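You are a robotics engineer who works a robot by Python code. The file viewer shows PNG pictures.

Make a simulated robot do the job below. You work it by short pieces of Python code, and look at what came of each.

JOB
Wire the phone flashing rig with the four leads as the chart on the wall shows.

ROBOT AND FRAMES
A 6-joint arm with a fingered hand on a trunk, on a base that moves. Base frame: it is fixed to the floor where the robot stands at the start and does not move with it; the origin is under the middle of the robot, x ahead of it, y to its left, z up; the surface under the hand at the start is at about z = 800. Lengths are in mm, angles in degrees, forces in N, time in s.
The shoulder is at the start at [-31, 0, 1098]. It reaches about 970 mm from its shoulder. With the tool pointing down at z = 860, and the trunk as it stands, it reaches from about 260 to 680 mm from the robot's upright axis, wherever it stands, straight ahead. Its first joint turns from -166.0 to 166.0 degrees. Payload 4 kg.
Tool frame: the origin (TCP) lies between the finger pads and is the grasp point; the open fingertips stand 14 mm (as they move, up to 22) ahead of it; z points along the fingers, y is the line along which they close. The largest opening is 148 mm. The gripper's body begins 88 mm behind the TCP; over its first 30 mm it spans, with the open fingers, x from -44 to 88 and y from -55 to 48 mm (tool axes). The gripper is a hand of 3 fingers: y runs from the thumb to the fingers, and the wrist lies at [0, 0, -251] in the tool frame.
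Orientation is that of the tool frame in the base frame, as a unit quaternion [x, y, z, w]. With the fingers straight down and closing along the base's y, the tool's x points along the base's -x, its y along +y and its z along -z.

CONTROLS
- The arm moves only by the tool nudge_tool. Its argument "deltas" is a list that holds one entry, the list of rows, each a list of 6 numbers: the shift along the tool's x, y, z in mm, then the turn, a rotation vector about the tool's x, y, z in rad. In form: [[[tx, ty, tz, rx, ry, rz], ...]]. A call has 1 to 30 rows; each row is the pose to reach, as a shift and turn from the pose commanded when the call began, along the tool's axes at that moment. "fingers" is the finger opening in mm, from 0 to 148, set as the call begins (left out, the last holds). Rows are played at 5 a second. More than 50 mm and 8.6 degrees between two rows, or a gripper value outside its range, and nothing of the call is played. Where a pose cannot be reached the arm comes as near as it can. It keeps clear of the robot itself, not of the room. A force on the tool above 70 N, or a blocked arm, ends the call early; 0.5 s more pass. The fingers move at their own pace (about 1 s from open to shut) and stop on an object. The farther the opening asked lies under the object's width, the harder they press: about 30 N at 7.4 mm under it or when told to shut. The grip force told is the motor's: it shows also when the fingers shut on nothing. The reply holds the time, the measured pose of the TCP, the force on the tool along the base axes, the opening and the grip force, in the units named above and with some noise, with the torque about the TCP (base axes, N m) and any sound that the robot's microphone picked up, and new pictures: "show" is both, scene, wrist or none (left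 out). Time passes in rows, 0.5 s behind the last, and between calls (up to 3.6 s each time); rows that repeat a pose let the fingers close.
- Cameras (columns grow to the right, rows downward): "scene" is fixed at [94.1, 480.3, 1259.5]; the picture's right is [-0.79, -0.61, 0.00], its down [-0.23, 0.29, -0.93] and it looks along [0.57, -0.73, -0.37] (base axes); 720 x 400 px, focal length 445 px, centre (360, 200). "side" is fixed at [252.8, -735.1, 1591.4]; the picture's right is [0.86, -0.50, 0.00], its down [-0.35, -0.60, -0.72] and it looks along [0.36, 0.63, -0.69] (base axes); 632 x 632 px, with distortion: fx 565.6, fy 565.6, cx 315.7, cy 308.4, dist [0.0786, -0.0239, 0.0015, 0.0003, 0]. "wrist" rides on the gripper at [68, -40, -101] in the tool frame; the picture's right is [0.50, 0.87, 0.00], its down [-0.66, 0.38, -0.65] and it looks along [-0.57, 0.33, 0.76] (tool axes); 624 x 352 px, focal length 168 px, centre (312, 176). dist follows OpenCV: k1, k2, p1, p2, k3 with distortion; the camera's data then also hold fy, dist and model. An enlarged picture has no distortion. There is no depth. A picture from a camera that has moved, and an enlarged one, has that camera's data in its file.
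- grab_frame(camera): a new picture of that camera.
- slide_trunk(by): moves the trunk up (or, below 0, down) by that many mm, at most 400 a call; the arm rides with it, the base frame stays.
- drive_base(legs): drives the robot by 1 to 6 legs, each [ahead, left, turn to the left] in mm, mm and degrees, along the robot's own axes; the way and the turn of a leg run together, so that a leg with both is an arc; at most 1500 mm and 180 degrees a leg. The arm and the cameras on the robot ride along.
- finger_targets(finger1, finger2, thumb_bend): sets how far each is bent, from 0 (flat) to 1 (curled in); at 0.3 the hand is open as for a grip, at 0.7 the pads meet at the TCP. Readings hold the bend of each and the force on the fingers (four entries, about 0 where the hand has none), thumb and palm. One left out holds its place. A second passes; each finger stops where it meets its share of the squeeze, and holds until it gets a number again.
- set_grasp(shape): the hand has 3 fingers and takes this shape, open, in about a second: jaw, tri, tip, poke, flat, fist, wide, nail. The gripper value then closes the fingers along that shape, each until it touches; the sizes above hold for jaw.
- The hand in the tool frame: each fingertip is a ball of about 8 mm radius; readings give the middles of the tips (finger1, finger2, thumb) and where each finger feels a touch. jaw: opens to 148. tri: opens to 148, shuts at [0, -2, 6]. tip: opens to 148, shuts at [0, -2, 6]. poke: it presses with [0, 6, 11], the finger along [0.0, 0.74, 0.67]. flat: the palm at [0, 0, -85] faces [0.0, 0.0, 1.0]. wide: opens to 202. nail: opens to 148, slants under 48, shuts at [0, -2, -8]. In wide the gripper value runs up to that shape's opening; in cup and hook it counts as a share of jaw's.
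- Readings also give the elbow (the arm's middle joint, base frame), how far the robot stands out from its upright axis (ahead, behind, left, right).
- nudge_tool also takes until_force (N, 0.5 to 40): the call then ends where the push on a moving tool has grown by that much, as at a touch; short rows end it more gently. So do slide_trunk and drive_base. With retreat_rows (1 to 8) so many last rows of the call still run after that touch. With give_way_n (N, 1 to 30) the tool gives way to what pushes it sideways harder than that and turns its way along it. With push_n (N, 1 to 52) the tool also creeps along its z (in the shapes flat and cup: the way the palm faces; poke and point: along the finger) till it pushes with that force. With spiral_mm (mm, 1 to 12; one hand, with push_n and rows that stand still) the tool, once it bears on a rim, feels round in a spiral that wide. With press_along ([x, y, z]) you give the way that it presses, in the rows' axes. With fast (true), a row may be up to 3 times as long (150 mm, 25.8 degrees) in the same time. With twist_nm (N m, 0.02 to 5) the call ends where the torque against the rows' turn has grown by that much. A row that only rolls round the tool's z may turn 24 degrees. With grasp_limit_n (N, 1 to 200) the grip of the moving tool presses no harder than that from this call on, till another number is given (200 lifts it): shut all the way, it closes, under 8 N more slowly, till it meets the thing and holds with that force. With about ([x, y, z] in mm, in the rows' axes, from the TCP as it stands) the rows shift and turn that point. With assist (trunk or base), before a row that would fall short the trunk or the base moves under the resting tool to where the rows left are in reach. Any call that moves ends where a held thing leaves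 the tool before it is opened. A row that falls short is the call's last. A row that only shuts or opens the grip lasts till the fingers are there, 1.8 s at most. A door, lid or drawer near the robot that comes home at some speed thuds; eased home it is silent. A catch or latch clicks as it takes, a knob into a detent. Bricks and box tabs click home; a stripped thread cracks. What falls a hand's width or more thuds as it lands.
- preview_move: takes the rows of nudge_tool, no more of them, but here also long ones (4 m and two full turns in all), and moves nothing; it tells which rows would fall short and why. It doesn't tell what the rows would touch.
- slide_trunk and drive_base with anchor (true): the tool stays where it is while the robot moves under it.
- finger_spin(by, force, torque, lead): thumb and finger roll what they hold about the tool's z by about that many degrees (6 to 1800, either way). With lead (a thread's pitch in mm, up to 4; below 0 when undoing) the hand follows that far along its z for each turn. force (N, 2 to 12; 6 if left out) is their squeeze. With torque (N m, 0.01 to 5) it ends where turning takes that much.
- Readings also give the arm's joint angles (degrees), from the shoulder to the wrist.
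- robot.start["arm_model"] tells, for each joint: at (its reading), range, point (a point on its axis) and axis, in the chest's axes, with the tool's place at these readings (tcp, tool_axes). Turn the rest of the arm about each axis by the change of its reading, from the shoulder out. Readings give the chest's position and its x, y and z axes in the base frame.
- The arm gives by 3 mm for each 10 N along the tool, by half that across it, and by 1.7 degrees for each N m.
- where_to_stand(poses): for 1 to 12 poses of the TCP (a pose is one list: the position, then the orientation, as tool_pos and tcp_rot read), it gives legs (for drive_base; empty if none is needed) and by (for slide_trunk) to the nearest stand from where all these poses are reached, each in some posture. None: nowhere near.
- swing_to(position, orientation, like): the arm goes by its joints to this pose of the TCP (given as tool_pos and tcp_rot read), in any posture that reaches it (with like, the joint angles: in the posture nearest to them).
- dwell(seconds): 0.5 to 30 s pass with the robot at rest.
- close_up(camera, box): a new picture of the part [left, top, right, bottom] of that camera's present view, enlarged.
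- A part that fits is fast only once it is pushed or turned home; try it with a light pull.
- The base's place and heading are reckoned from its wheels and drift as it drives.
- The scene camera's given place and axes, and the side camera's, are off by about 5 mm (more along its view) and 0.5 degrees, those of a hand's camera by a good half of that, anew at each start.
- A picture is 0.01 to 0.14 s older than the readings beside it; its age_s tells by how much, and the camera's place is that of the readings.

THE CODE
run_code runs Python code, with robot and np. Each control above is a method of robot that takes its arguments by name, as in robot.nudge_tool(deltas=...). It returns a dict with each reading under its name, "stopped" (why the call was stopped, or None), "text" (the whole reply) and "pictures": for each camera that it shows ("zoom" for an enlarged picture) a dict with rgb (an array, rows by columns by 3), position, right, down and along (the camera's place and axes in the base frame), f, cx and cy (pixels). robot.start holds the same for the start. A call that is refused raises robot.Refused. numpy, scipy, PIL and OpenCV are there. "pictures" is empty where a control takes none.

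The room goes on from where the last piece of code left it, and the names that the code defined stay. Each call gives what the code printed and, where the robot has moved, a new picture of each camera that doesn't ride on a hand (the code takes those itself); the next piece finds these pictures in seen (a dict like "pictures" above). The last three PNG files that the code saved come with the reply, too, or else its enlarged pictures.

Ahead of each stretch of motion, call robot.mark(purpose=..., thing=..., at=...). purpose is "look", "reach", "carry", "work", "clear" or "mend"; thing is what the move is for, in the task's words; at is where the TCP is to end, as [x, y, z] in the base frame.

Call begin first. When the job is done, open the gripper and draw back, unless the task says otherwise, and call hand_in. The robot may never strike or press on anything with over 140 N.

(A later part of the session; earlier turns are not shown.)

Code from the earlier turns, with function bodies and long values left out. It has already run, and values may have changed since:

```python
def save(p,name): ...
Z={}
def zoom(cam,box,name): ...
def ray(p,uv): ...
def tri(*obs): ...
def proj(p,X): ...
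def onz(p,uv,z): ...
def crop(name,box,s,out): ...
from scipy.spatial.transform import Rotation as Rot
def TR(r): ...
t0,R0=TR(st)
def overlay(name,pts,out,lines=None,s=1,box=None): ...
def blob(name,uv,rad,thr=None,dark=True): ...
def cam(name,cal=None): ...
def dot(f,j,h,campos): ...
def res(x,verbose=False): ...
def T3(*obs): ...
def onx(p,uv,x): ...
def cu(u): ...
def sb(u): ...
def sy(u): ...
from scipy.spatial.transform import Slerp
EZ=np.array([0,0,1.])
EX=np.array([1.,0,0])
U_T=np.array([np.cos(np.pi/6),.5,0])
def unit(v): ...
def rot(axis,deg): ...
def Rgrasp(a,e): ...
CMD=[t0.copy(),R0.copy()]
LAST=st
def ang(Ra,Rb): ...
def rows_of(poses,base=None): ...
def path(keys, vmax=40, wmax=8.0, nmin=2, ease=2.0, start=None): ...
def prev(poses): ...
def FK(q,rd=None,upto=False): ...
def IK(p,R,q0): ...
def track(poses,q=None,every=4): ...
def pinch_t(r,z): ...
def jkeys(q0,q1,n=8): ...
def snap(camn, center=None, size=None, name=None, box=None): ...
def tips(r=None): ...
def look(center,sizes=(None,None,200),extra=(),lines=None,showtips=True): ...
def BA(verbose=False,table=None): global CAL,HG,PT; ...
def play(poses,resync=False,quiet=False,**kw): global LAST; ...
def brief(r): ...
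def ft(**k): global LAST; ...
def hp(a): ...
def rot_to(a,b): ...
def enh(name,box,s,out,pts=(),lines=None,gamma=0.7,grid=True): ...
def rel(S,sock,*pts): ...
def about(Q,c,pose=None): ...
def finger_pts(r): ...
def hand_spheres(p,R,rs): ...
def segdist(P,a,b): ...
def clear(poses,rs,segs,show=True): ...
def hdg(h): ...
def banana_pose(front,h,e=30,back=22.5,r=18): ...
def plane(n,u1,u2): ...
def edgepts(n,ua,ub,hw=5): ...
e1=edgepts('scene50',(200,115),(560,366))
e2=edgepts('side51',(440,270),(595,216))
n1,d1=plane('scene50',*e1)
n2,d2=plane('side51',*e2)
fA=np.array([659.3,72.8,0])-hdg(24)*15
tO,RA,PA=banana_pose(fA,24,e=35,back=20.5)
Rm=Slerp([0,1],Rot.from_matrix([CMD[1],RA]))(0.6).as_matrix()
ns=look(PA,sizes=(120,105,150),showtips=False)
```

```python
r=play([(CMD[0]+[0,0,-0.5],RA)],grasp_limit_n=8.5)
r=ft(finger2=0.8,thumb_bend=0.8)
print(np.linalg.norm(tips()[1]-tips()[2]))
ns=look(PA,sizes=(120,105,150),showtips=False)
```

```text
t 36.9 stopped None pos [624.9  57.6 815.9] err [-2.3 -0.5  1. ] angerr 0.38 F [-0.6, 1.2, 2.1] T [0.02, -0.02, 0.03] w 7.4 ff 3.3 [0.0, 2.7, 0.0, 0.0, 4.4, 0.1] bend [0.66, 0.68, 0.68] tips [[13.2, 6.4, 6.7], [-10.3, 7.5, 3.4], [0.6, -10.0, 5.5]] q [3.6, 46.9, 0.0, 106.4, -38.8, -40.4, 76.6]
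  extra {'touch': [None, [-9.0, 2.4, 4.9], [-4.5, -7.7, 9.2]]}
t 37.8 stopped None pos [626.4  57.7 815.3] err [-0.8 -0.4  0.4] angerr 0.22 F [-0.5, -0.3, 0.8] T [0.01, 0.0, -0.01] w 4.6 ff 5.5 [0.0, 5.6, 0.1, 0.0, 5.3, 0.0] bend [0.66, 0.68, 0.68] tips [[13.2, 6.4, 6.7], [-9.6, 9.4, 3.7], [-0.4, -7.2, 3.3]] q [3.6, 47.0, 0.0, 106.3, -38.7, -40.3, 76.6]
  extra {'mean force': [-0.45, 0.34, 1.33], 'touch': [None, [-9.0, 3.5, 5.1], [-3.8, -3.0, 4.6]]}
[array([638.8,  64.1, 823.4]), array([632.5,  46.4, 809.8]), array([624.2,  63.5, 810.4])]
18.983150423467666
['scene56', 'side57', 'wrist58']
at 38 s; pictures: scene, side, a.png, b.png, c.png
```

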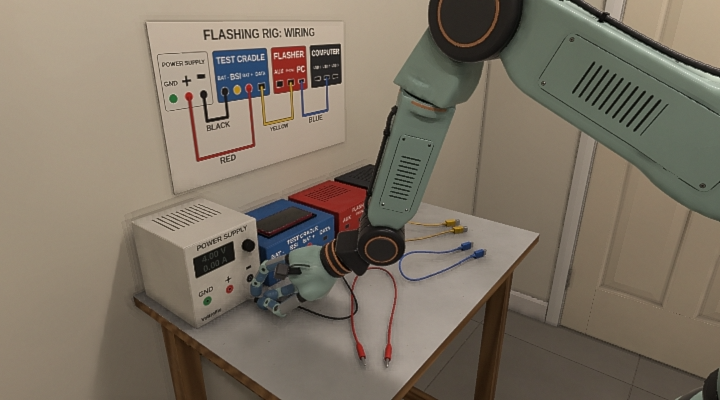

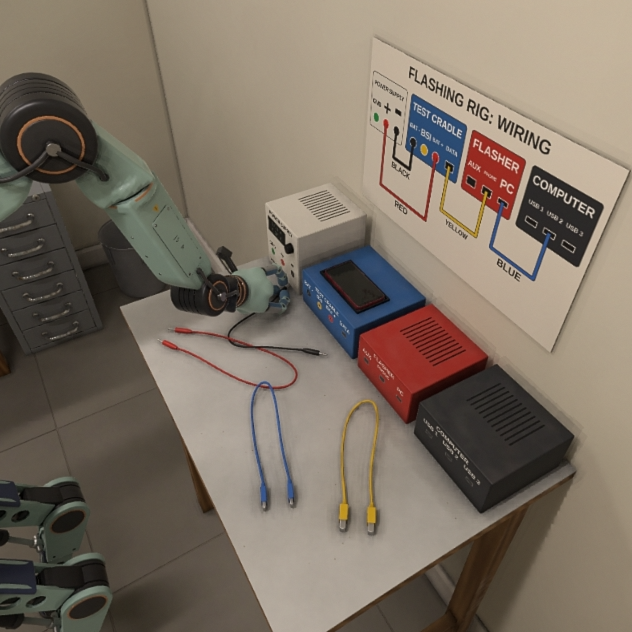

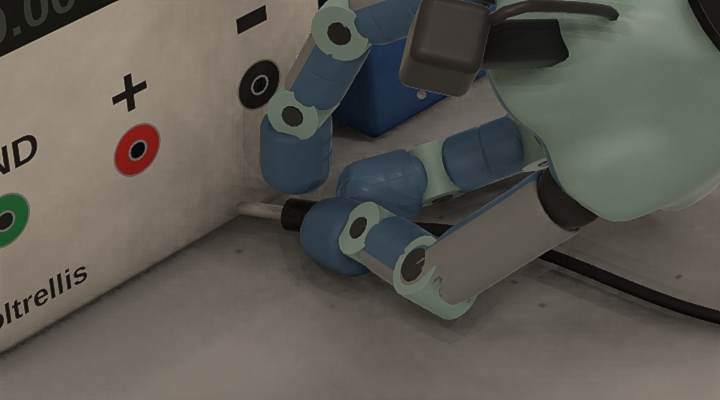

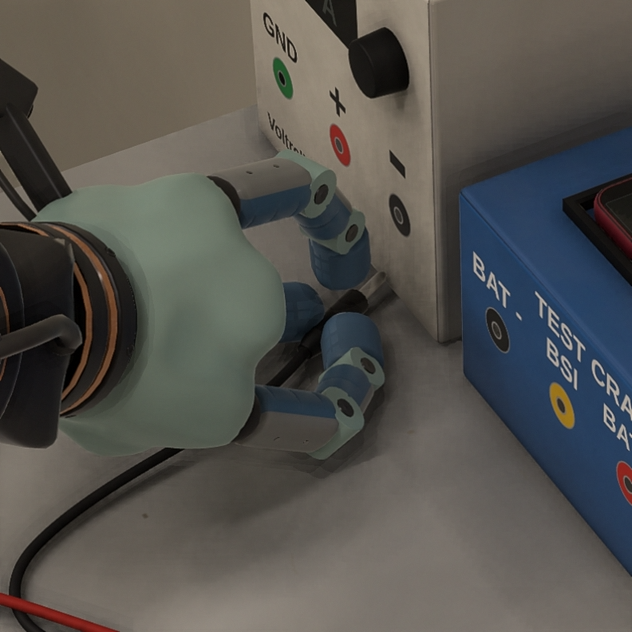

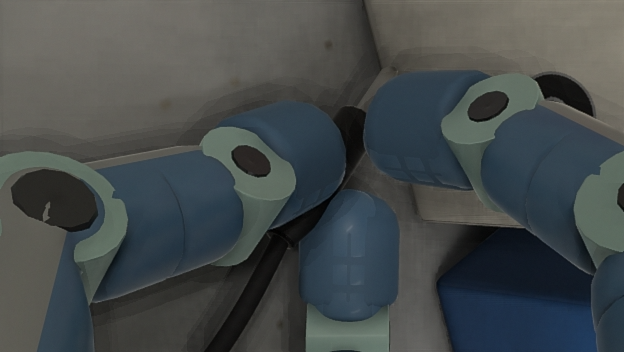

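```python
t,R=TR(LAST);tt=tips();Pm=(tt[1]+tt[2])/2;Pm[2]=805.7
pT=R.T@(Pm-t);aT=R.T@hdg(25.5);print(pT)
def pose_for(P,Rr): return (np.array(P,float)-Rr@pT,Rr)
R1=rot(EZ,-25.5)@CMD[1]
Rh=lambda s: rot(EZ,-25.5*s)@CMD[1]
ps=path([pose_for(Pm+[-12,-1,3.5],Rh(0.03)),pose_for([596,95,810.5],Rh(0.45)),pose_for([588,160,810],Rh(0.95)),pose_for([588,180,808.5],R1)],vmax=22,wmax=5,ease=1.5)
print(len(ps));track(ps)
robot.mark(purpose='carry',thing='black lead, first plug, to the table edge for a deeper grip',at=[float(x) for x in ps[-1][0]])
r=play(ps)
print(tips(),np.linalg.norm(tips()[1]-tips()[2]))
ns=look(np.array([595,180,808.]),sizes=(120,105,150),showtips=False)
```

```text
[-8.2 -0.6  6. ]
9
0 [621.  57. 817.] [  3.5  46.5   0.  107.8 -37.2 -41.1  75.3] 0.0
4 [591.1 118.2 820.1] [-10.9  44.1   0.  115.7   2.4 -43.6  59.8] 0.0
8 [587.4 183.3 818.1] [-23.2  46.2   0.  110.8  31.2 -43.4  49.5] 0.0
t 40.3 stopped stopped in row 9: the held thing left the tool; the commanded pose is now the measured one pos [586.5 181.3 821.3] err [0. 0. 0.] angerr 0.00 F [1.1, -0.4, 1.0] T [0.0, -0.01, 0.03] w 3.0 ff 0.0 [0.0, 0.0, 0.1, 0.0, 0.0, 0.0] bend [0.66, 0.71, 0.72] tips [[13.2, 6.4, 6.7], [-7.3, 7.0, 2.6], [-0.7, -4.0, 2.3]] q [-22.9, 45.8, 0.0, 111.4, 30.2, -43.5, 49.9]
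[array([600.4, 181.8, 829.5]), array([586.8, 171.7, 817.2]), array([587. , 184.5, 818. ])] 12.831601614763455
['scene59', 'side60', 'wrist61']
at 40 s; pictures: scene, side, a.png, b.png, c.png
```

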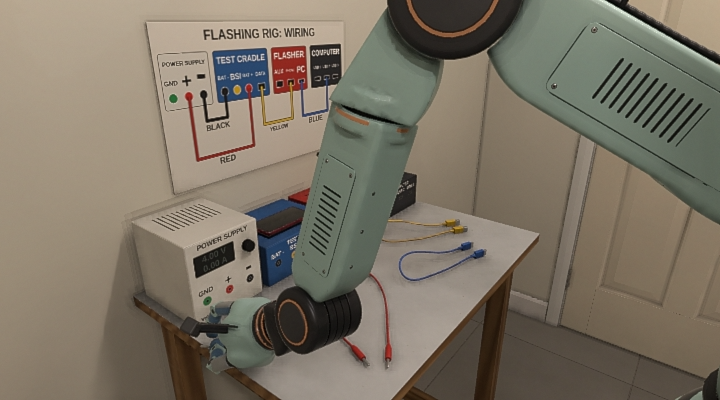

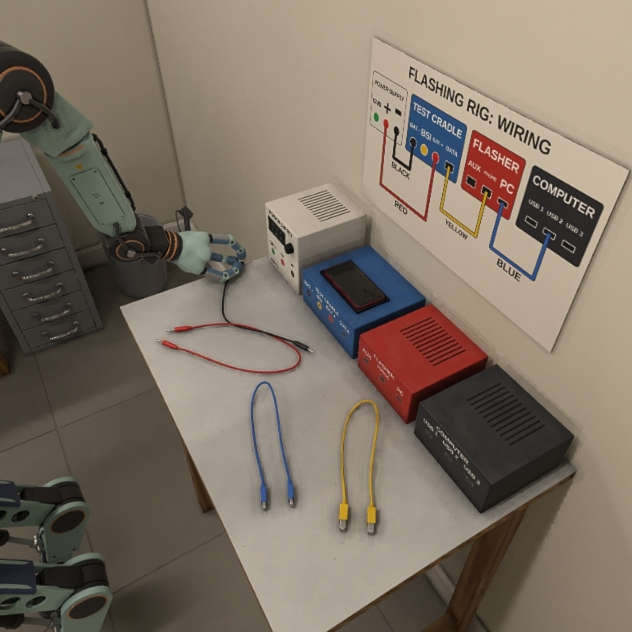

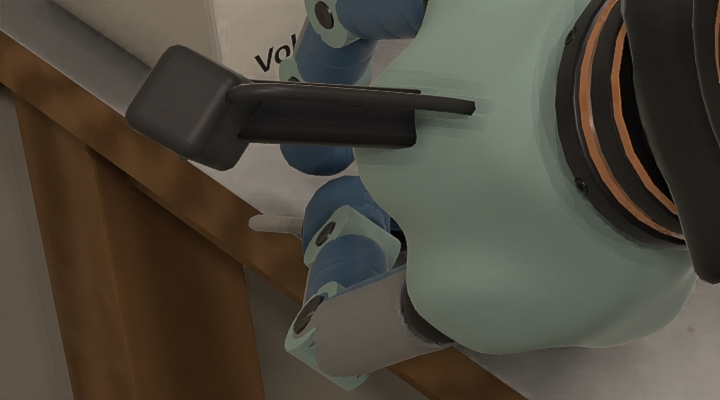

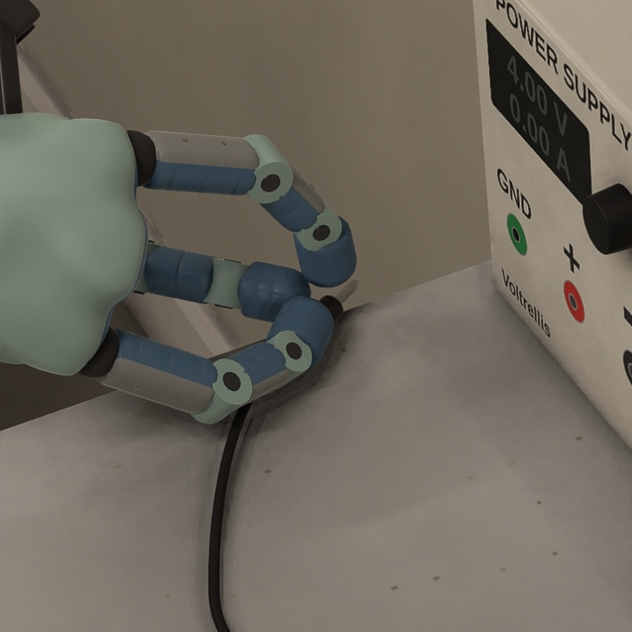

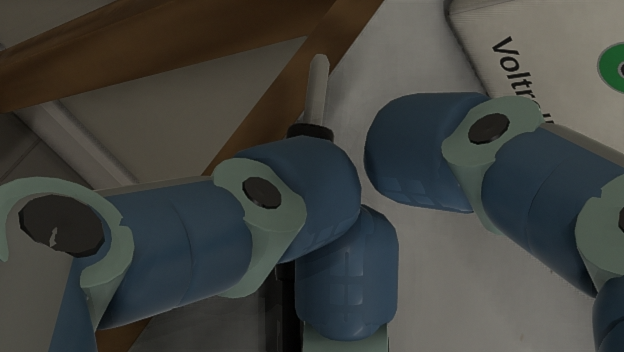

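```python
tp,e=T3(('scene59',(251,222)),('side60',(355,282)),('wrist61',(320,56)));print(tp,e)
fr,e=T3(('side60',(336,303)),('wrist61',(311,133)));print(fr,e)
print(hp(tp-fr),onz(cam('wrist61'),(311,133),805.7),onz(cam('wrist61'),(320,56),805.7),onz(cam('wrist61'),(288,300),805))
enh('side60',(200,250,400,450),4,'a.png');enh('wrist61',(200,30,420,352),3,'b.png')
n=snap('side',[520,40,800],260);overlay(cam(n),[],'c.png',s=1);print(n)
```

```text
[617.  193.7 805.9] [0.10961756354680958, 0.4118612187753749, 0.5106199588750373]
[604.6 185.  806.2] [0.5170243087865833, 0.5170243087867936]
[35.1 -1.3] [604.3 184.7 805.7] [617.8 193.5 805.7] [575.3 166.3 805. ]
side62
at 40 s; pictures: a.png, b.png, c.png
```

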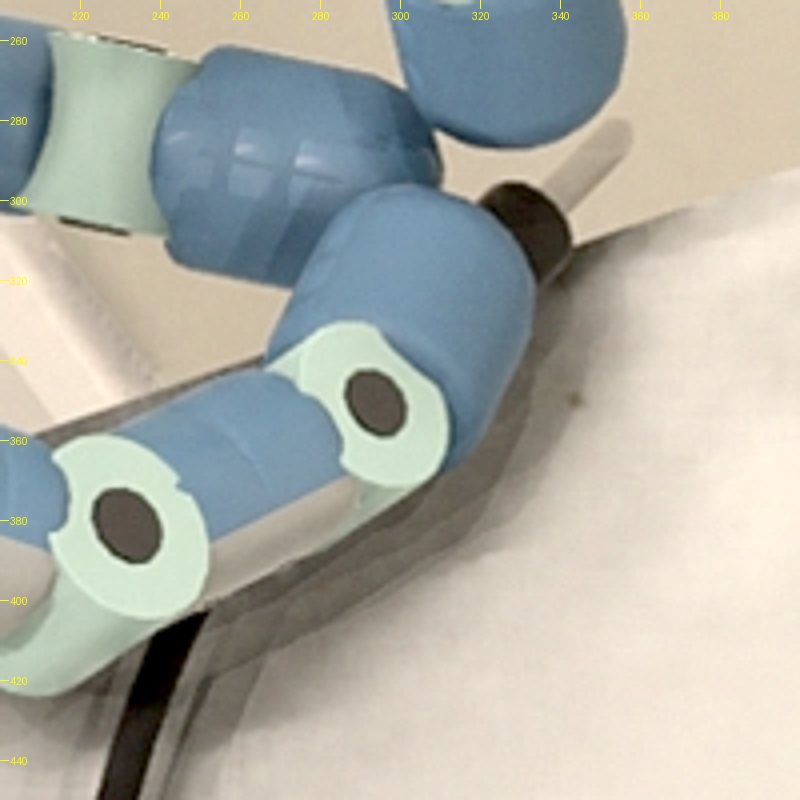

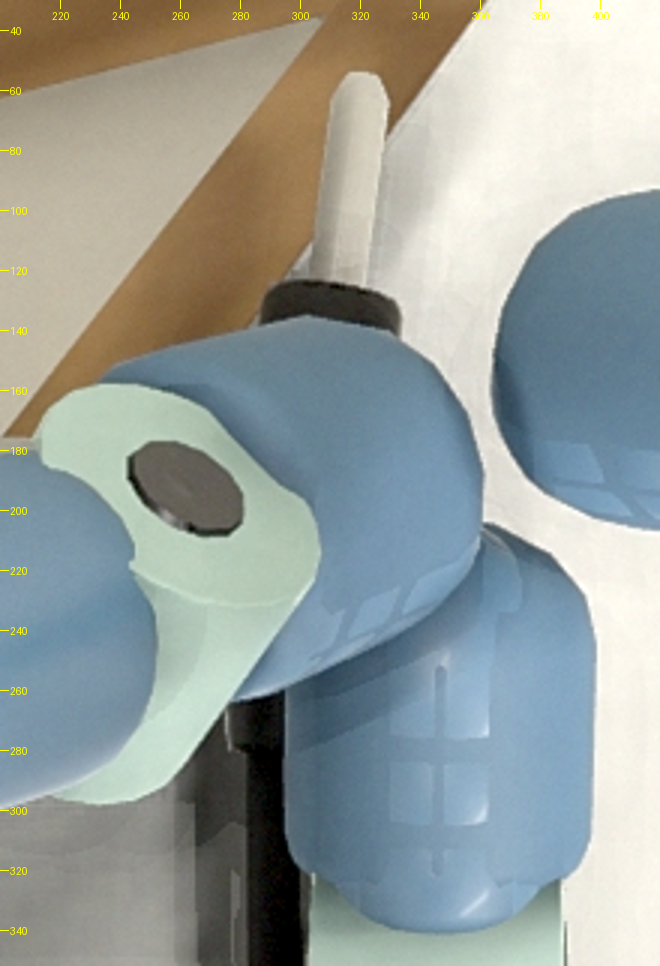

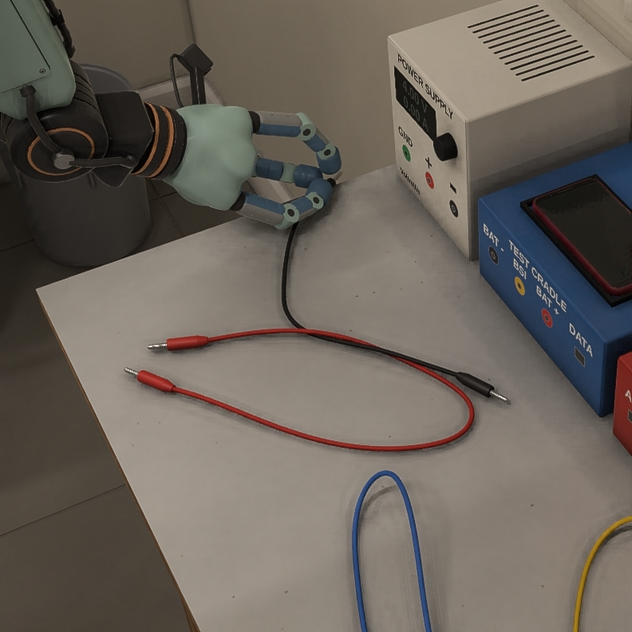

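```python
fA=np.array([604.4,184.8,0]);P=fA-hdg(34)*20
tO,RA,PA=banana_pose(P+hdg(30)*20,30,e=35,back=20)
print(tO,PA)
robot.mark(purpose='mend',thing='black lead, first plug',at=[float(x) for x in tO])
sl=Slerp([0,1],Rot.from_matrix([CMD[1],RA]))
r=play([(CMD[0]+[0,-1,4],sl(0.15).as_matrix()),(CMD[0]+[0.5,-4,7],sl(0.4).as_matrix())],quiet=True)
r=play([(tO+[0,0,8],sl(0.65).as_matrix()),(tO+[0,0,7],sl(0.88).as_matrix()),(tO+[0,0,4.5],RA),(tO+[0,0,2],RA)],fingers=21,grasp_limit_n=7)
print(tips())
ns=look(PA,sizes=(120,105,150),extra=[PA*[1,1,0]+[0,0,805.7]])
```

```text
[588.2 173.4 820. ] [587.8 173.6 809.2]
t 42.2 stopped None pos [588.9 172.5 822.1] err [ 0.7 -0.9  0.1] angerr 0.11 F [0.2, -0.7, 0.4] T [0.03, -0.02, 0.01] w 22.8 ff 0.1 [0.0, 0.0, 0.0, 0.1, 0.1, 0.1] bend [0.64, 0.65, 0.64] tips [[16.7, 9.4, 6.8], [-16.0, 8.3, 6.4], [-0.1, -19.5, 5.5]] q [-8.2, 44.9, 0.0, 111.6, -28.1, -41.2, 69.4]
[array([603.3, 180.6, 833.9]), array([596. , 159.5, 810. ]), array([579.3, 186.8, 811.5])]
['scene63', 'side64', 'wrist65']
at 42 s; pictures: scene, side, a.png, b.png, c.png
```

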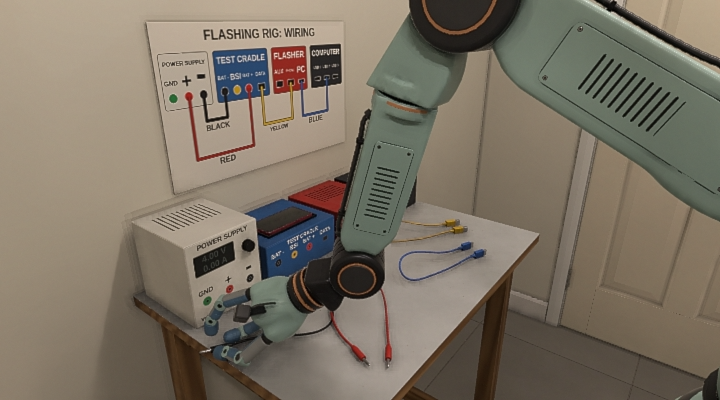

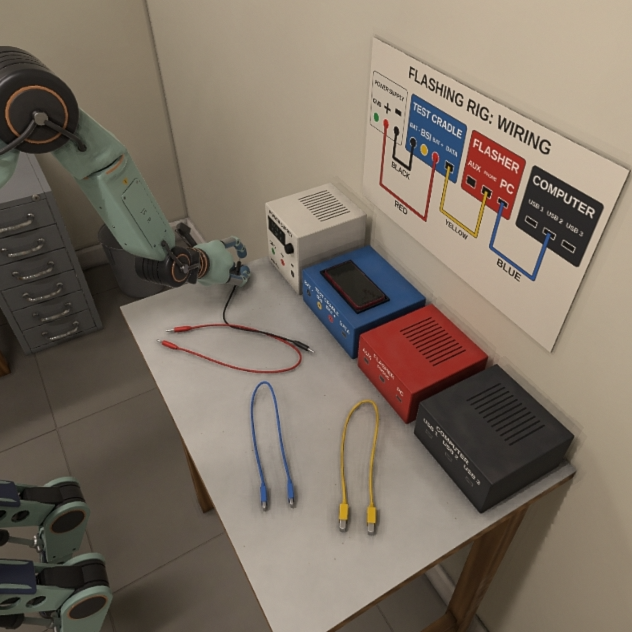

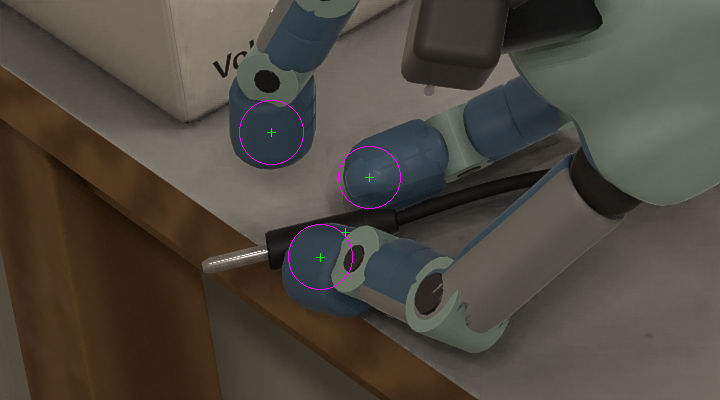

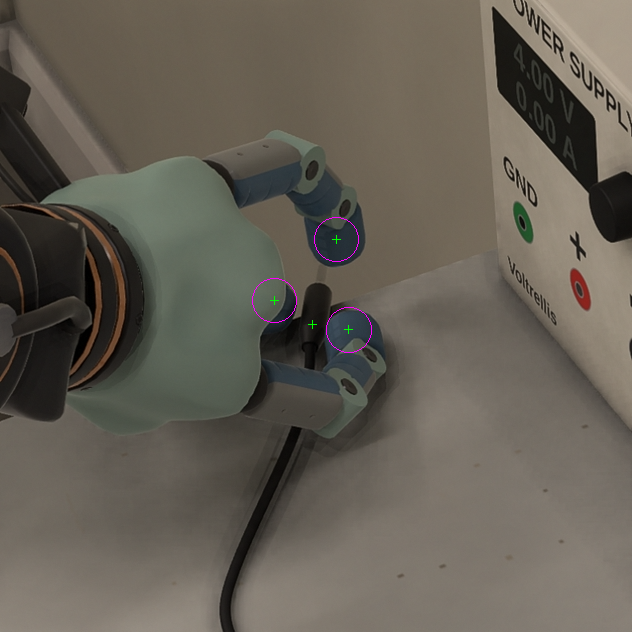

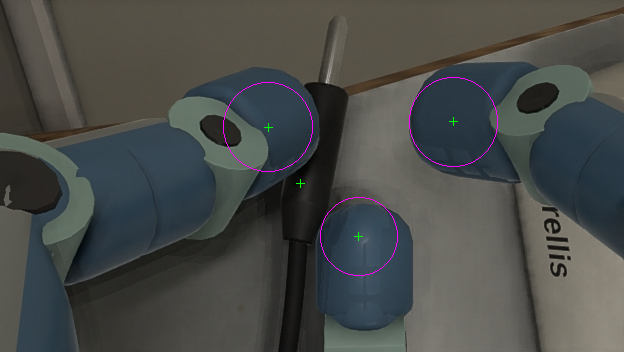

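```python
tp,e=T3(('scene63',(204,267)),('wrist65',(340,17)));print(tp,e)
fr,e=T3(('scene63',(272,250)),('side64',(318,289)),('wrist65',(328,91)));print(fr,e)
bk,e=T3(('scene63',(396,220)),('side64',(310,350)),('wrist65',(297,238)));print(bk,e)
print(hp(tp-bk),np.linalg.norm(tp-bk))
```

```text
[606.4 203.  806. ] [0.8349124677021491, 0.8349124677018755]
[597.4 189.5 807.2] [1.19546438348231, 0.1270264851887689, 1.0991420177904114]
[582.5 162.8 805.1] [0.49655125859682475, 1.1688768802582323, 1.4998300722945883]
[59.2  1. ] 46.75379962900962
at 42 s; pictures: none, as the robot has not moved
```

```python
P=fr-unit(tp-bk)*20.5;P[2]=0
tO,RA,PA=banana_pose(P+hdg(53)*20,53,e=35,back=20)
MB=np.array([-5.95,-1.85,2.3])   # midpoint of the two pinching balls in the tool frame
EDGE=np.array([0,186.7,800.2])
def edge_pose(x,phi,h=-3,e=35,press=1.5,l=0):
    Q=rot(EX,-phi)@rot(EZ,h);R=Q@Rgrasp(EX,e)
    wE=-9.3+9*np.tan(np.radians(phi))+press
    M=EDGE+EX*x-rot(EX,-phi)@np.array([0,l,wE])
    return M-R@MB,R
sl=Slerp([0,1],Rot.from_matrix([CMD[1],RA]))
pre=[(tO+[0,0,1.8],sl(0.33).as_matrix()),(tO+[0,0,1.2],sl(0.67).as_matrix()),(tO+[0,0,0],RA),(tO+[0,0,-2.5],RA),(tO+[0,0,-4.6],RA)]
p0=(tO+[0,0,-4.6],RA);print('M0',p0[0]+RA@MB)
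e0=edge_pose(586,0,l=1);print('M1',e0[0]+e0[1]@MB)
st1=path([e0],start=p0,vmax=4,wmax=8.4,ease=1.0)
st2=[edge_pose(586,ph,press=pr) for ph,pr in ((6,1.5),(14,1.5),(22,1.6),(30,1.8),(37,2),(43,2),(45,2),(45,2))]
for p,R in st1+st2: print(p,p+R@MB)
track(pre+st1+st2,every=3);prev(pre+st1+st2)
```

```text
M0 [587.3 169.9 809.1]
M1 [586.  185.7 808. ]
[587.4 173.  815.3] [587.2 171.  809. ]
[587.5 175.1 815.2] [587.  173.1 808.8]
[587.5 177.3 815. ] [586.8 175.4 808.7]
[587.5 179.4 814.9] [586.6 177.6 808.5]
[587.6 181.6 814.7] [586.4 179.9 808.4]
[587.6 183.7 814.5] [586.2 182.2 808.2]
[587.7 185.9 814.4] [586.1 184.5 808.1]
[587.7 187.  814.3] [586.  185.7 808. ]
[587.7 189.4 813.1] [586.  187.4 807. ]
[587.7 190.8 811.4] [586.  188.  805.6]
[587.7 191.8 809.3] [586.  188.2 804. ]
[587.7 192.1 807. ] [586.  187.9 802.2]
[587.7 191.8 804.9] [586.  187.  800.6]
[587.7 191.2 803.1] [586.  186.  799.4]
[587.7 190.9 802.5] [586.  185.5 799. ]
[587.7 190.9 802.5] [586.  185.5 799. ]
0 [587.4 171.9 821.8] [ -5.2  45.5   0.  109.3 -42.5 -41.6  75.1] 0.0
3 [587.4 171.9 817.5] [ -0.6  48.5   0.  101.1 -70.1 -44.6  87.3] 0.0
6 [587.5 175.1 815.2] [ -4.5  46.8   0.  107.5 -47.6 -41.9  76.6] 0.0
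9 [587.6 181.6 814.7] [-15.3  45.5   0.  113.1  -0.9 -41.9  58.2] 0.0
12 [587.7 187.  814.3] [-24.7  47.2   0.  109.3  36.7 -43.8  45.1] 0.0
15 [587.7 191.8 809.3] [-30.6  52.1   0.  102.3  58.8 -51.6  13.3] 0.0
18 [587.7 191.2 803.1] [-34.1  59.1   0.   94.3  69.4 -63.4  -9.3] 0.0
20 [587.7 190.9 802.5] [-34.4  59.8   0.   93.5  70.  -64.6 -11.2] 0.0
every row is in reach
fingertips at the last pose, as now bent (base frame): [[603.0, 198.0, 810.0], [587.0, 172.0, 804.0], [588.0, 194.0, 781.0]]
at 42 s; pictures: scene, side
```

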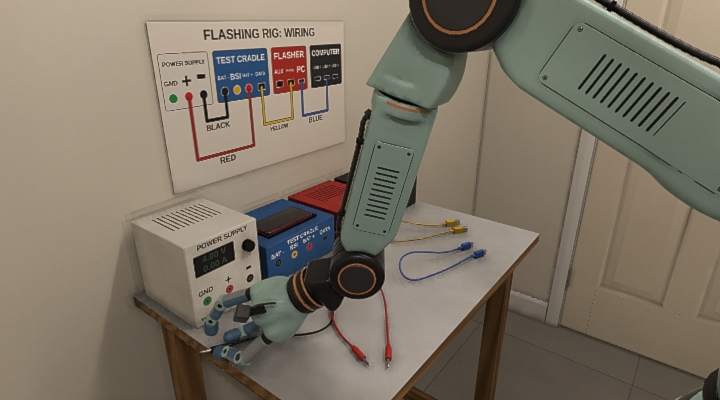

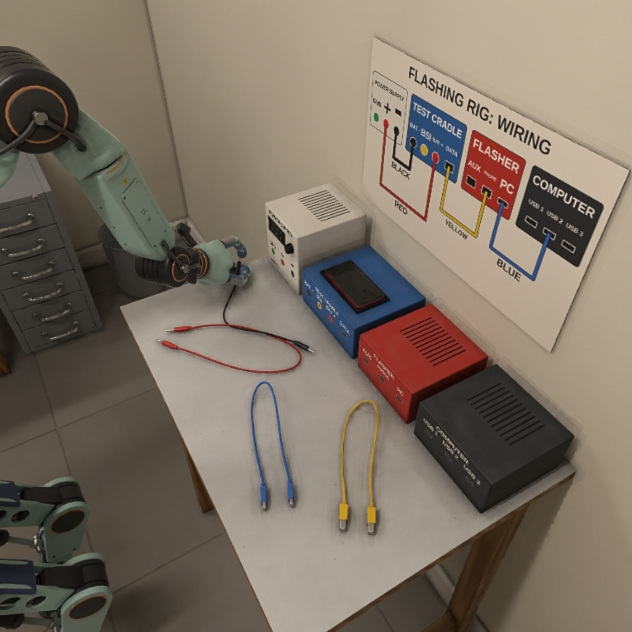

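```python
robot.mark(purpose='mend',thing='black lead, first plug: deeper grip at the table edge',at=[float(x) for x in st2[-1][0]])
r=play(pre);print(tips())
r=ft(finger1=0.66,finger2=0.8,thumb_bend=0.8)
d=np.linalg.norm(tips()[1]-tips()[2]);print(d)
if 18.5<d<23.5:
    r=play(st1+st2,until_force=25)
    print(tips(),np.linalg.norm(tips()[1]-tips()[2]))
ns=look(np.array([592,186,805.]),sizes=(120,105,150),showtips=False)
```

```text
t 43.6 stopped None pos [587.2 171.6 818. ] err [-0.2 -0.3  2.6] angerr 0.28 F [-1.7, 1.9, 10.6] T [0.05, 0.07, -0.01] w 21.6 ff 0.0 [0.0, 2.7, 0.0, 0.1, 6.8, 0.1] bend [0.64, 0.65, 0.64] tips [[16.7, 9.4, 6.8], [-14.6, 10.3, 4.7], [-1.0, -17.5, 5.1]] q [-0.4, 48.6, 0.0, 100.9, -70.6, -45.0, 87.6]
  extra {'touch': [None, [-21.9, 8.9, 11.0], [-5.4, -18.1, 13.7]]}
[array([597.3, 184.7, 829.8]), array([599.7, 161.7, 808.6]), array([574.4, 179.6, 807.7])]
t 44.5 stopped None pos [585.6 171.1 816.9] err [-1.8 -0.8  1.5] angerr 0.14 F [-1.6, -0.5, 4.9] T [0.05, 0.07, -0.01] w 9.3 ff 2.9 [0.0, 1.0, 0.0, 0.1, 5.1, 0.0] bend [0.66, 0.68, 0.67] tips [[12.6, 7.4, 6.6], [-12.0, 7.7, 4.1], [0.1, -12.1, 5.3]] q [-0.4, 48.7, 0.0, 100.8, -70.6, -44.9, 87.6]
  extra {'mean force': [-1.66, 0.33, 6.4], 'touch': [None, [-33.0, 13.1, -3.9], [-5.1, -13.5, 13.8]]}
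[array([594.2, 181.9, 825.1]), array([595.3, 163.4, 808.7]), array([577.5, 178.3, 809.4])]
23.23553313354354
t 48.0 stopped stopped in row 15: the held thing left the tool; the commanded pose is now the measured one pos [590.4 194.5 807.8] err [0. 0. 0.] angerr 0.00 F [-0.6, 1.2, 4.7] T [-0.02, 0.01, 0.01] w 5.0 ff 4.4 [0.0, 4.7, 0.0, 0.1, 3.8, 0.1] bend [0.66, 0.67, 0.7] tips [[12.6, 7.4, 6.6], [-11.4, 11.6, 3.8], [-0.6, -7.3, 6.0]] q [-33.6, 57.5, 0.0, 95.5, 67.7, -61.1, -6.4]
  extra {'touch': [None, [-8.6, 6.2, 4.7], [-4.2, -4.8, 9.5]]}
[array([604.1, 199.3, 814.7]), array([590.5, 178.8, 813.6]), array([593.3, 194.7, 798.8])] 21.878985351245195
['scene66', 'side67', 'wrist68']
at 48 s; pictures: scene, side, a.png, b.png, c.png
```

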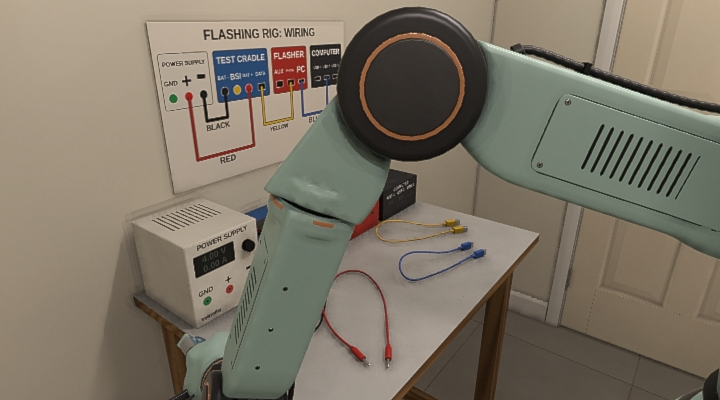

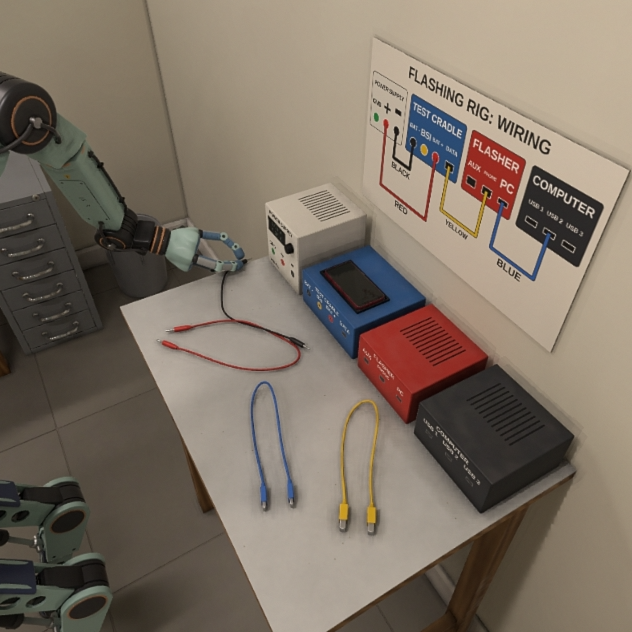

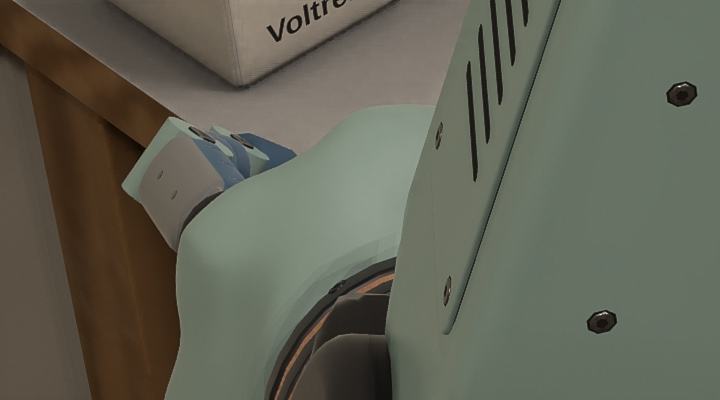

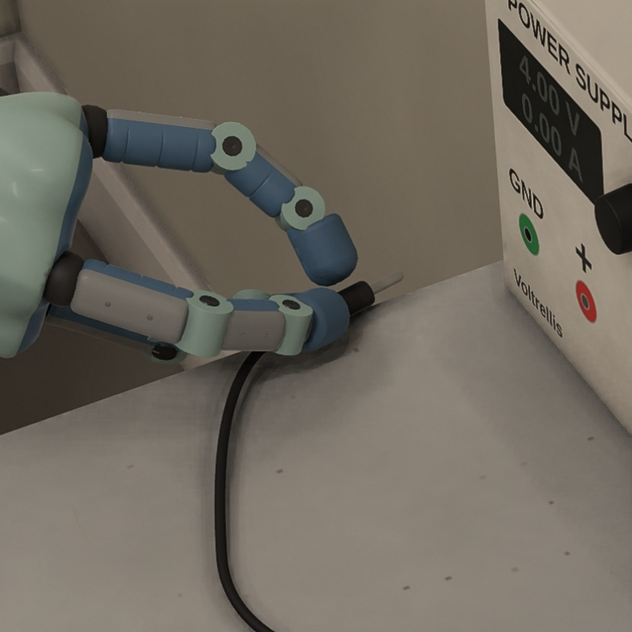

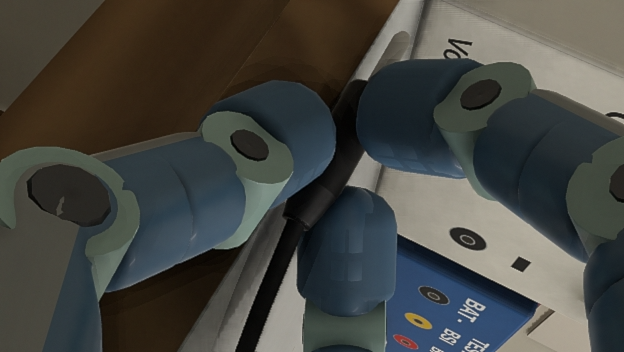

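```python
tp,e=T3(('side67',(402,275)),('wrist68',(405,34)));print(tp,e)
b=onz(cam('wrist68'),(297,215),tp[2]);print(b,np.linalg.norm(tp-b),hp(tp-b))
def backpt(n,uv,tp,L=47.3,near=None):
    o,d=ray(cam(n),uv);s=(tp-o)@d;h2=L*L-np.sum((o+d*s-tp)**2);c=[o+d*(s+k*np.sqrt(max(h2,0))) for k in(-1,1)];return c
print(backpt('wrist68',(297,215),tp))
t,R=TR(LAST);print([t+R@np.array(x) for x in LAST['touch'][1:]])
W_T=U_T*np.cos(np.radians(35))-EZ*np.sin(np.radians(35));print(R@W_T*100,R@(U_T*np.sin(np.radians(35))+EZ*np.cos(np.radians(35)))*100)
tt=tips();print((tt[1]+tt[2])/2)
enh('wrist68',(200,0,460,300),3,'a.png');enh('side67',(240,200,430,380),4,'b.png')
```

```text
[629.8 191.  805.9] [0.3407220588528773, 0.34072205885273804]
[583.1 188.7 805.9] 46.70496651874043 [2.9 0. ]
[array([582.5, 190.2, 806.2]), array([595.7, 158.8, 799.7])]
[array([591.4, 183. , 809.2]), array([594.9, 189.3, 798.7])]
[-1.1 63.9 76.9] [99.9 -2.8  3.7]
[591.9 186.8 806.2]
at 48 s; pictures: a.png, b.png
```

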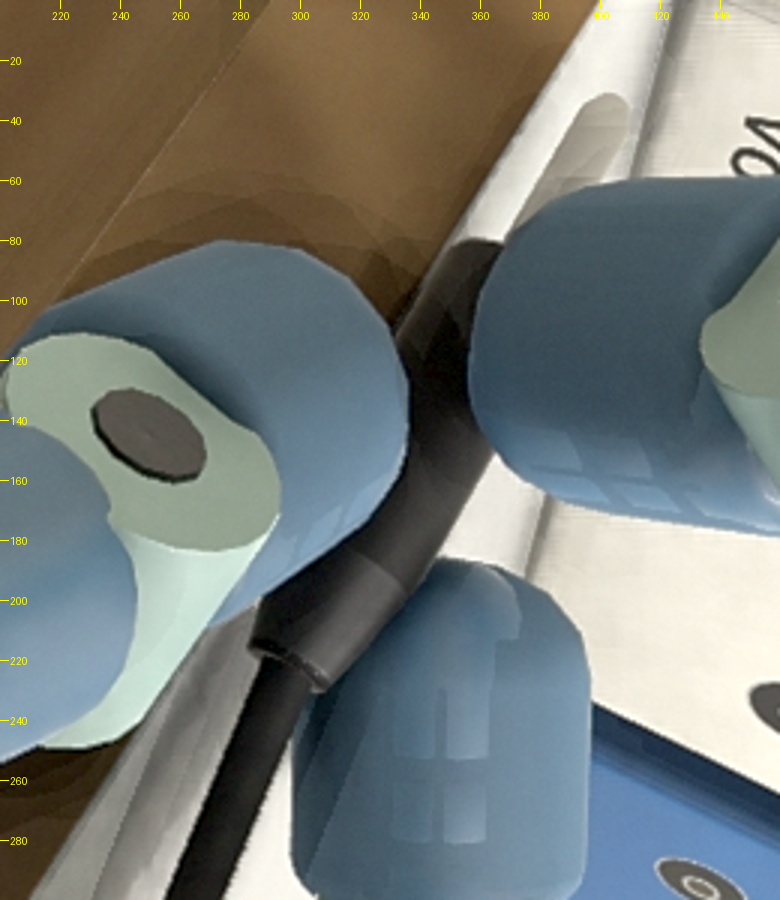

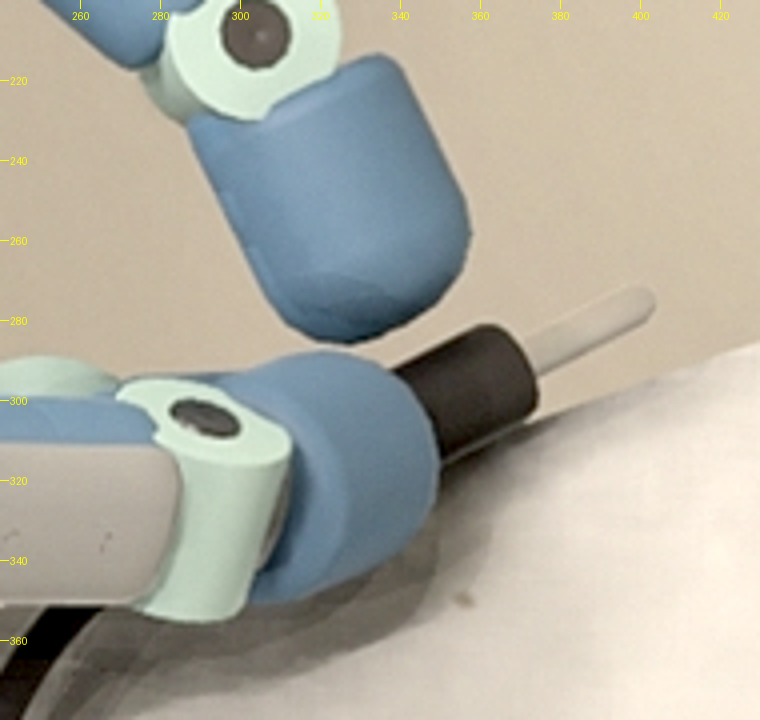

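```python
W0=robot.start['pictures']['wrist'];Mw0=np.array([W0['right'],W0['down'],W0['along']]).T
CAM_R=R0.T@Mw0;CAM_P=R0.T@(W0['position']-t0)
def tool_from(n):
    p=Z[n];M=np.array([p['right'],p['down'],p['along']]).T;R=M@CAM_R.T;U,_,V=np.linalg.svd(R);R=U@V
    return p['position']-R@CAM_P,R
print(tool_from('wrist68')[0],ang(tool_from('wrist68')[1],CMD[1]),CMD[0])
n1=snap('wrist',[600,188,806],130);n2=snap('side',[600,188,806],105)
t,R=tool_from(n1);print(n1,n2,t,ang(R,CMD[1]))
tt=[t+R@np.array(f) for f in LAST['fingertips']]
ln=[([560,186.7,800.2],[640,186.6,800.2])]
overlay(cam(n1),[list(x)+[8] for x in tt],'a.png',lines=ln,s=2);overlay(cam(n2),[list(x)+[8] for x in tt],'b.png',lines=ln,s=3,box=(180,180,460,420))
```

```text
[591.  192.3 808.2] 0.12955652735823414 [590.4 194.5 807.8]
wrist69 side70 [591.  192.3 808.2] 0.12955652735823414
at 48 s; pictures: a.png, b.png
```

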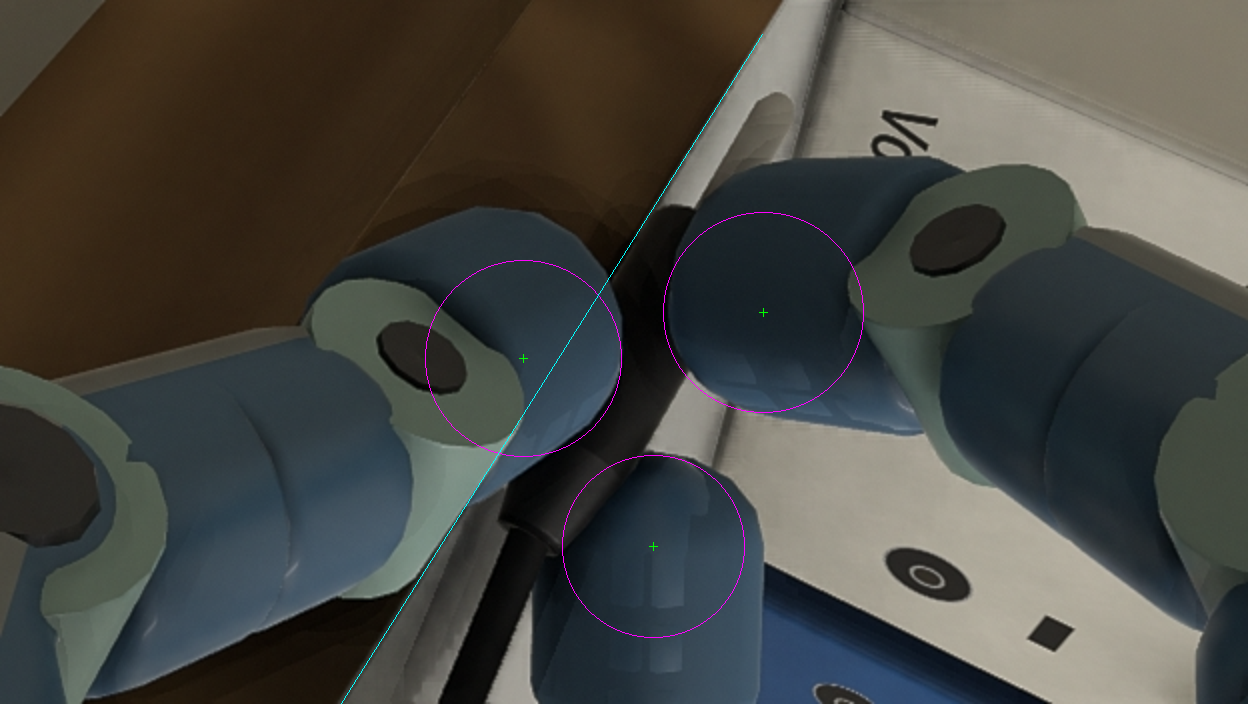

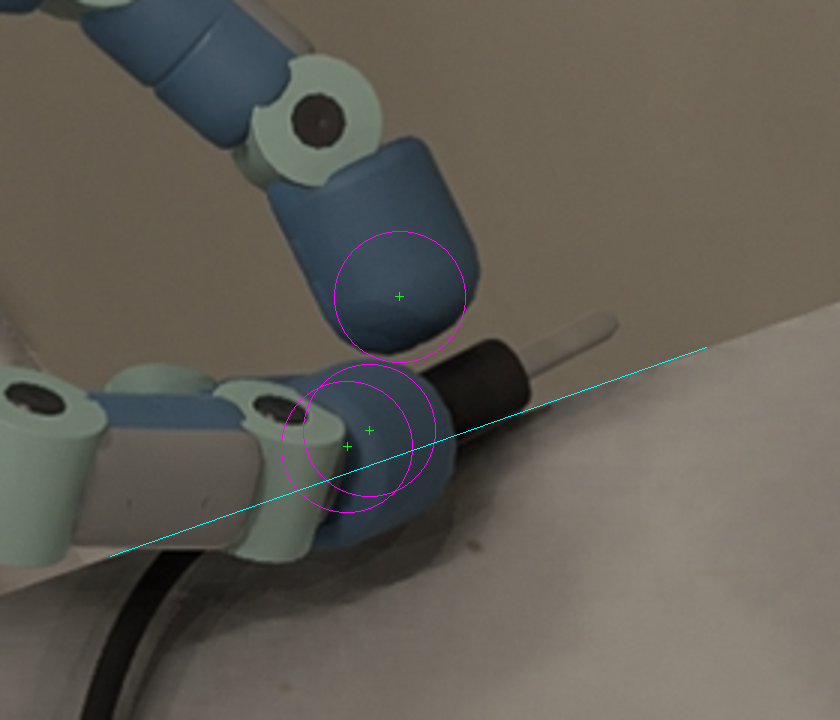

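```python
MB=np.array([-6.95,1.6,3.2])
def M_pose(M,phi,h=-6,e=35):
    R=rot(EX,-phi)@rot(EZ,h)@Rgrasp(EX,e);return np.array(M,float)-R@MB,R
print(CMD[0]+CMD[1]@MB)
x=(CMD[0]+CMD[1]@MB)[0]
ps=[M_pose([x,188.5,805.6],41,-4),M_pose([x,189.6,804.2],43,-5),M_pose([x,189.3,802.6],45),M_pose([x,188.2,801.2],45),M_pose([x,187,800],45),M_pose([x,186,799],45),M_pose([x,185.5,798.5],45),M_pose([x,185.5,798.5],45)]
r=play(ps,until_force=20)
tt=tips();print(tt,np.linalg.norm(tt[1]-tt[2]),(tt[1]+tt[2])/2)
t,R=TR(r);print([t+R@np.array(x) for x in r.get('touch',[]) if x])
ns=look(np.array([598,188,805.]),sizes=(120,105,130),showtips=False,lines=ln);print(tool_from(ns[2])[0])
```

```text
[589.9 186.9 806.2]
t 49.7 stopped stopped in row 6: the held thing left the tool; the commanded pose is now the measured one pos [591.1 196.8 804. ] err [0. 0. 0.] angerr 0.00 F [-0.5, -1.3, 3.5] T [-0.04, -0.01, -0.03] w 5.0 ff 3.4 [0.0, 4.5, 0.0, 0.0, 2.1, 0.0] bend [0.66, 0.66, 0.7] tips [[12.6, 7.4, 6.6], [-11.4, 13.5, 3.7], [-0.2, -7.1, 7.3]] q [-35.2, 61.6, 0.0, 90.3, 71.8, -67.4, -11.1]
  extra {'touch': [None, [-9.4, 6.8, 3.9], [-1.1, -2.6, 8.3]]}
[array([604.7, 201.5, 811. ]), array([590.4, 181.2, 813.1]), array([595.7, 195.6, 795. ])] 23.722563099294312 [593.  188.4 804. ]
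[array([590.4, 185. , 807.2]), array([596.8, 192.9, 798.6])]
['scene71', 'side72', 'wrist73']
[592.  195.8 806.1]
at 50 s; pictures: scene, side, a.png, b.png, c.png
```

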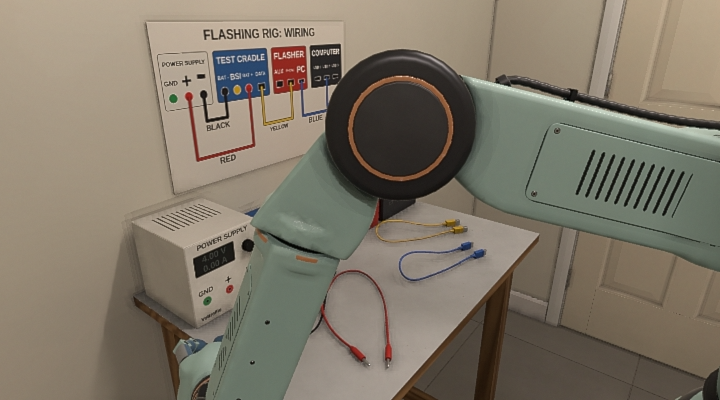

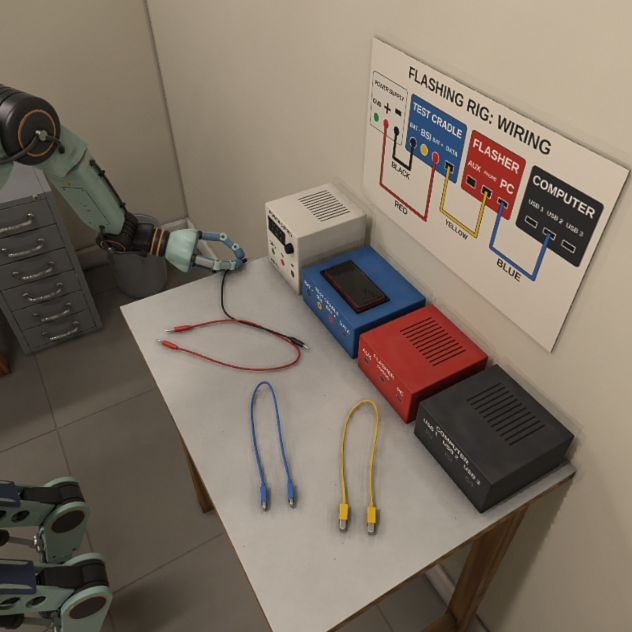

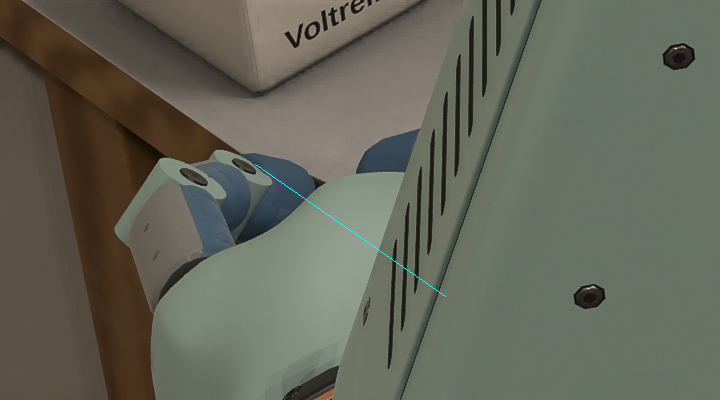

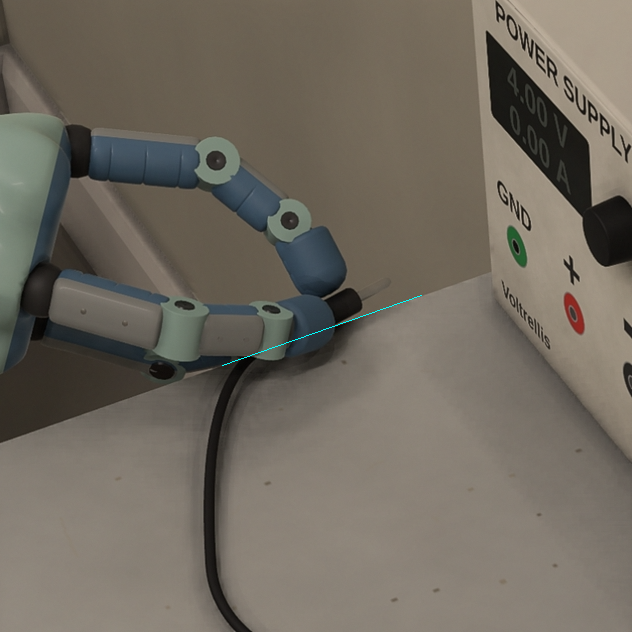

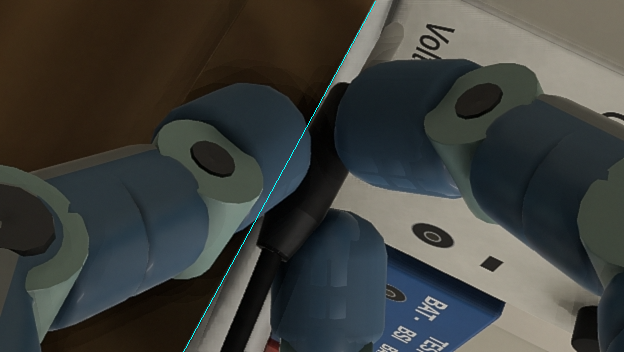

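```python
w=CMD[1]@W_T;print(w*100)
d=unit([0,-0.6,-0.8]);p=CMD[0].copy();R=CMD[1].copy()
r=play([(p+d*s,R) for s in (1.5,3,4.5,6,7.5,9,9,9)],until_force=16,grasp_limit_n=5)
tt=tips();print(tt,np.linalg.norm(tt[1]-tt[2]),(tt[1]+tt[2])/2)
t,R=TR(r);print([t+R@np.array(x) for x in r.get('touch',[]) if x])
ns=look(np.array([598,188,805.]),sizes=(120,105,130),showtips=False,lines=ln);print(tool_from(ns[2])[0])
```

```text
[-0.9 71.  70.4]
t 51.0 stopped stopped in row 4: the held thing left the tool; the commanded pose is now the measured one pos [591.5 196.9 803.6] err [0. 0. 0.] angerr 0.00 F [-1.2, -0.4, 3.5] T [-0.04, 0.0, 0.0] w 4.7 ff 3.5 [0.0, 4.3, 0.1, 0.1, 2.0, 0.0] bend [0.66, 0.66, 0.7] tips [[12.6, 7.4, 6.6], [-11.4, 13.5, 3.7], [-0.2, -7.1, 7.3]] q [-35.2, 61.8, 0.0, 90.3, 71.4, -67.6, -10.7]
  extra {'touch': [None, [-9.2, 7.9, 4.7], [-2.7, -0.8, 7.1]]}
[array([605.1, 201.7, 810.7]), array([590.8, 181.3, 812.6]), array([596.1, 195.7, 794.6])] 23.722563099294295 [593.5 188.5 803.6]
[array([591.8, 184.5, 807.6]), array([595.7, 191.7, 800. ])]
['scene74', 'side75', 'wrist76']
[592.8 196.4 804.9]
at 51 s; pictures: scene, side, a.png, b.png, c.png
```

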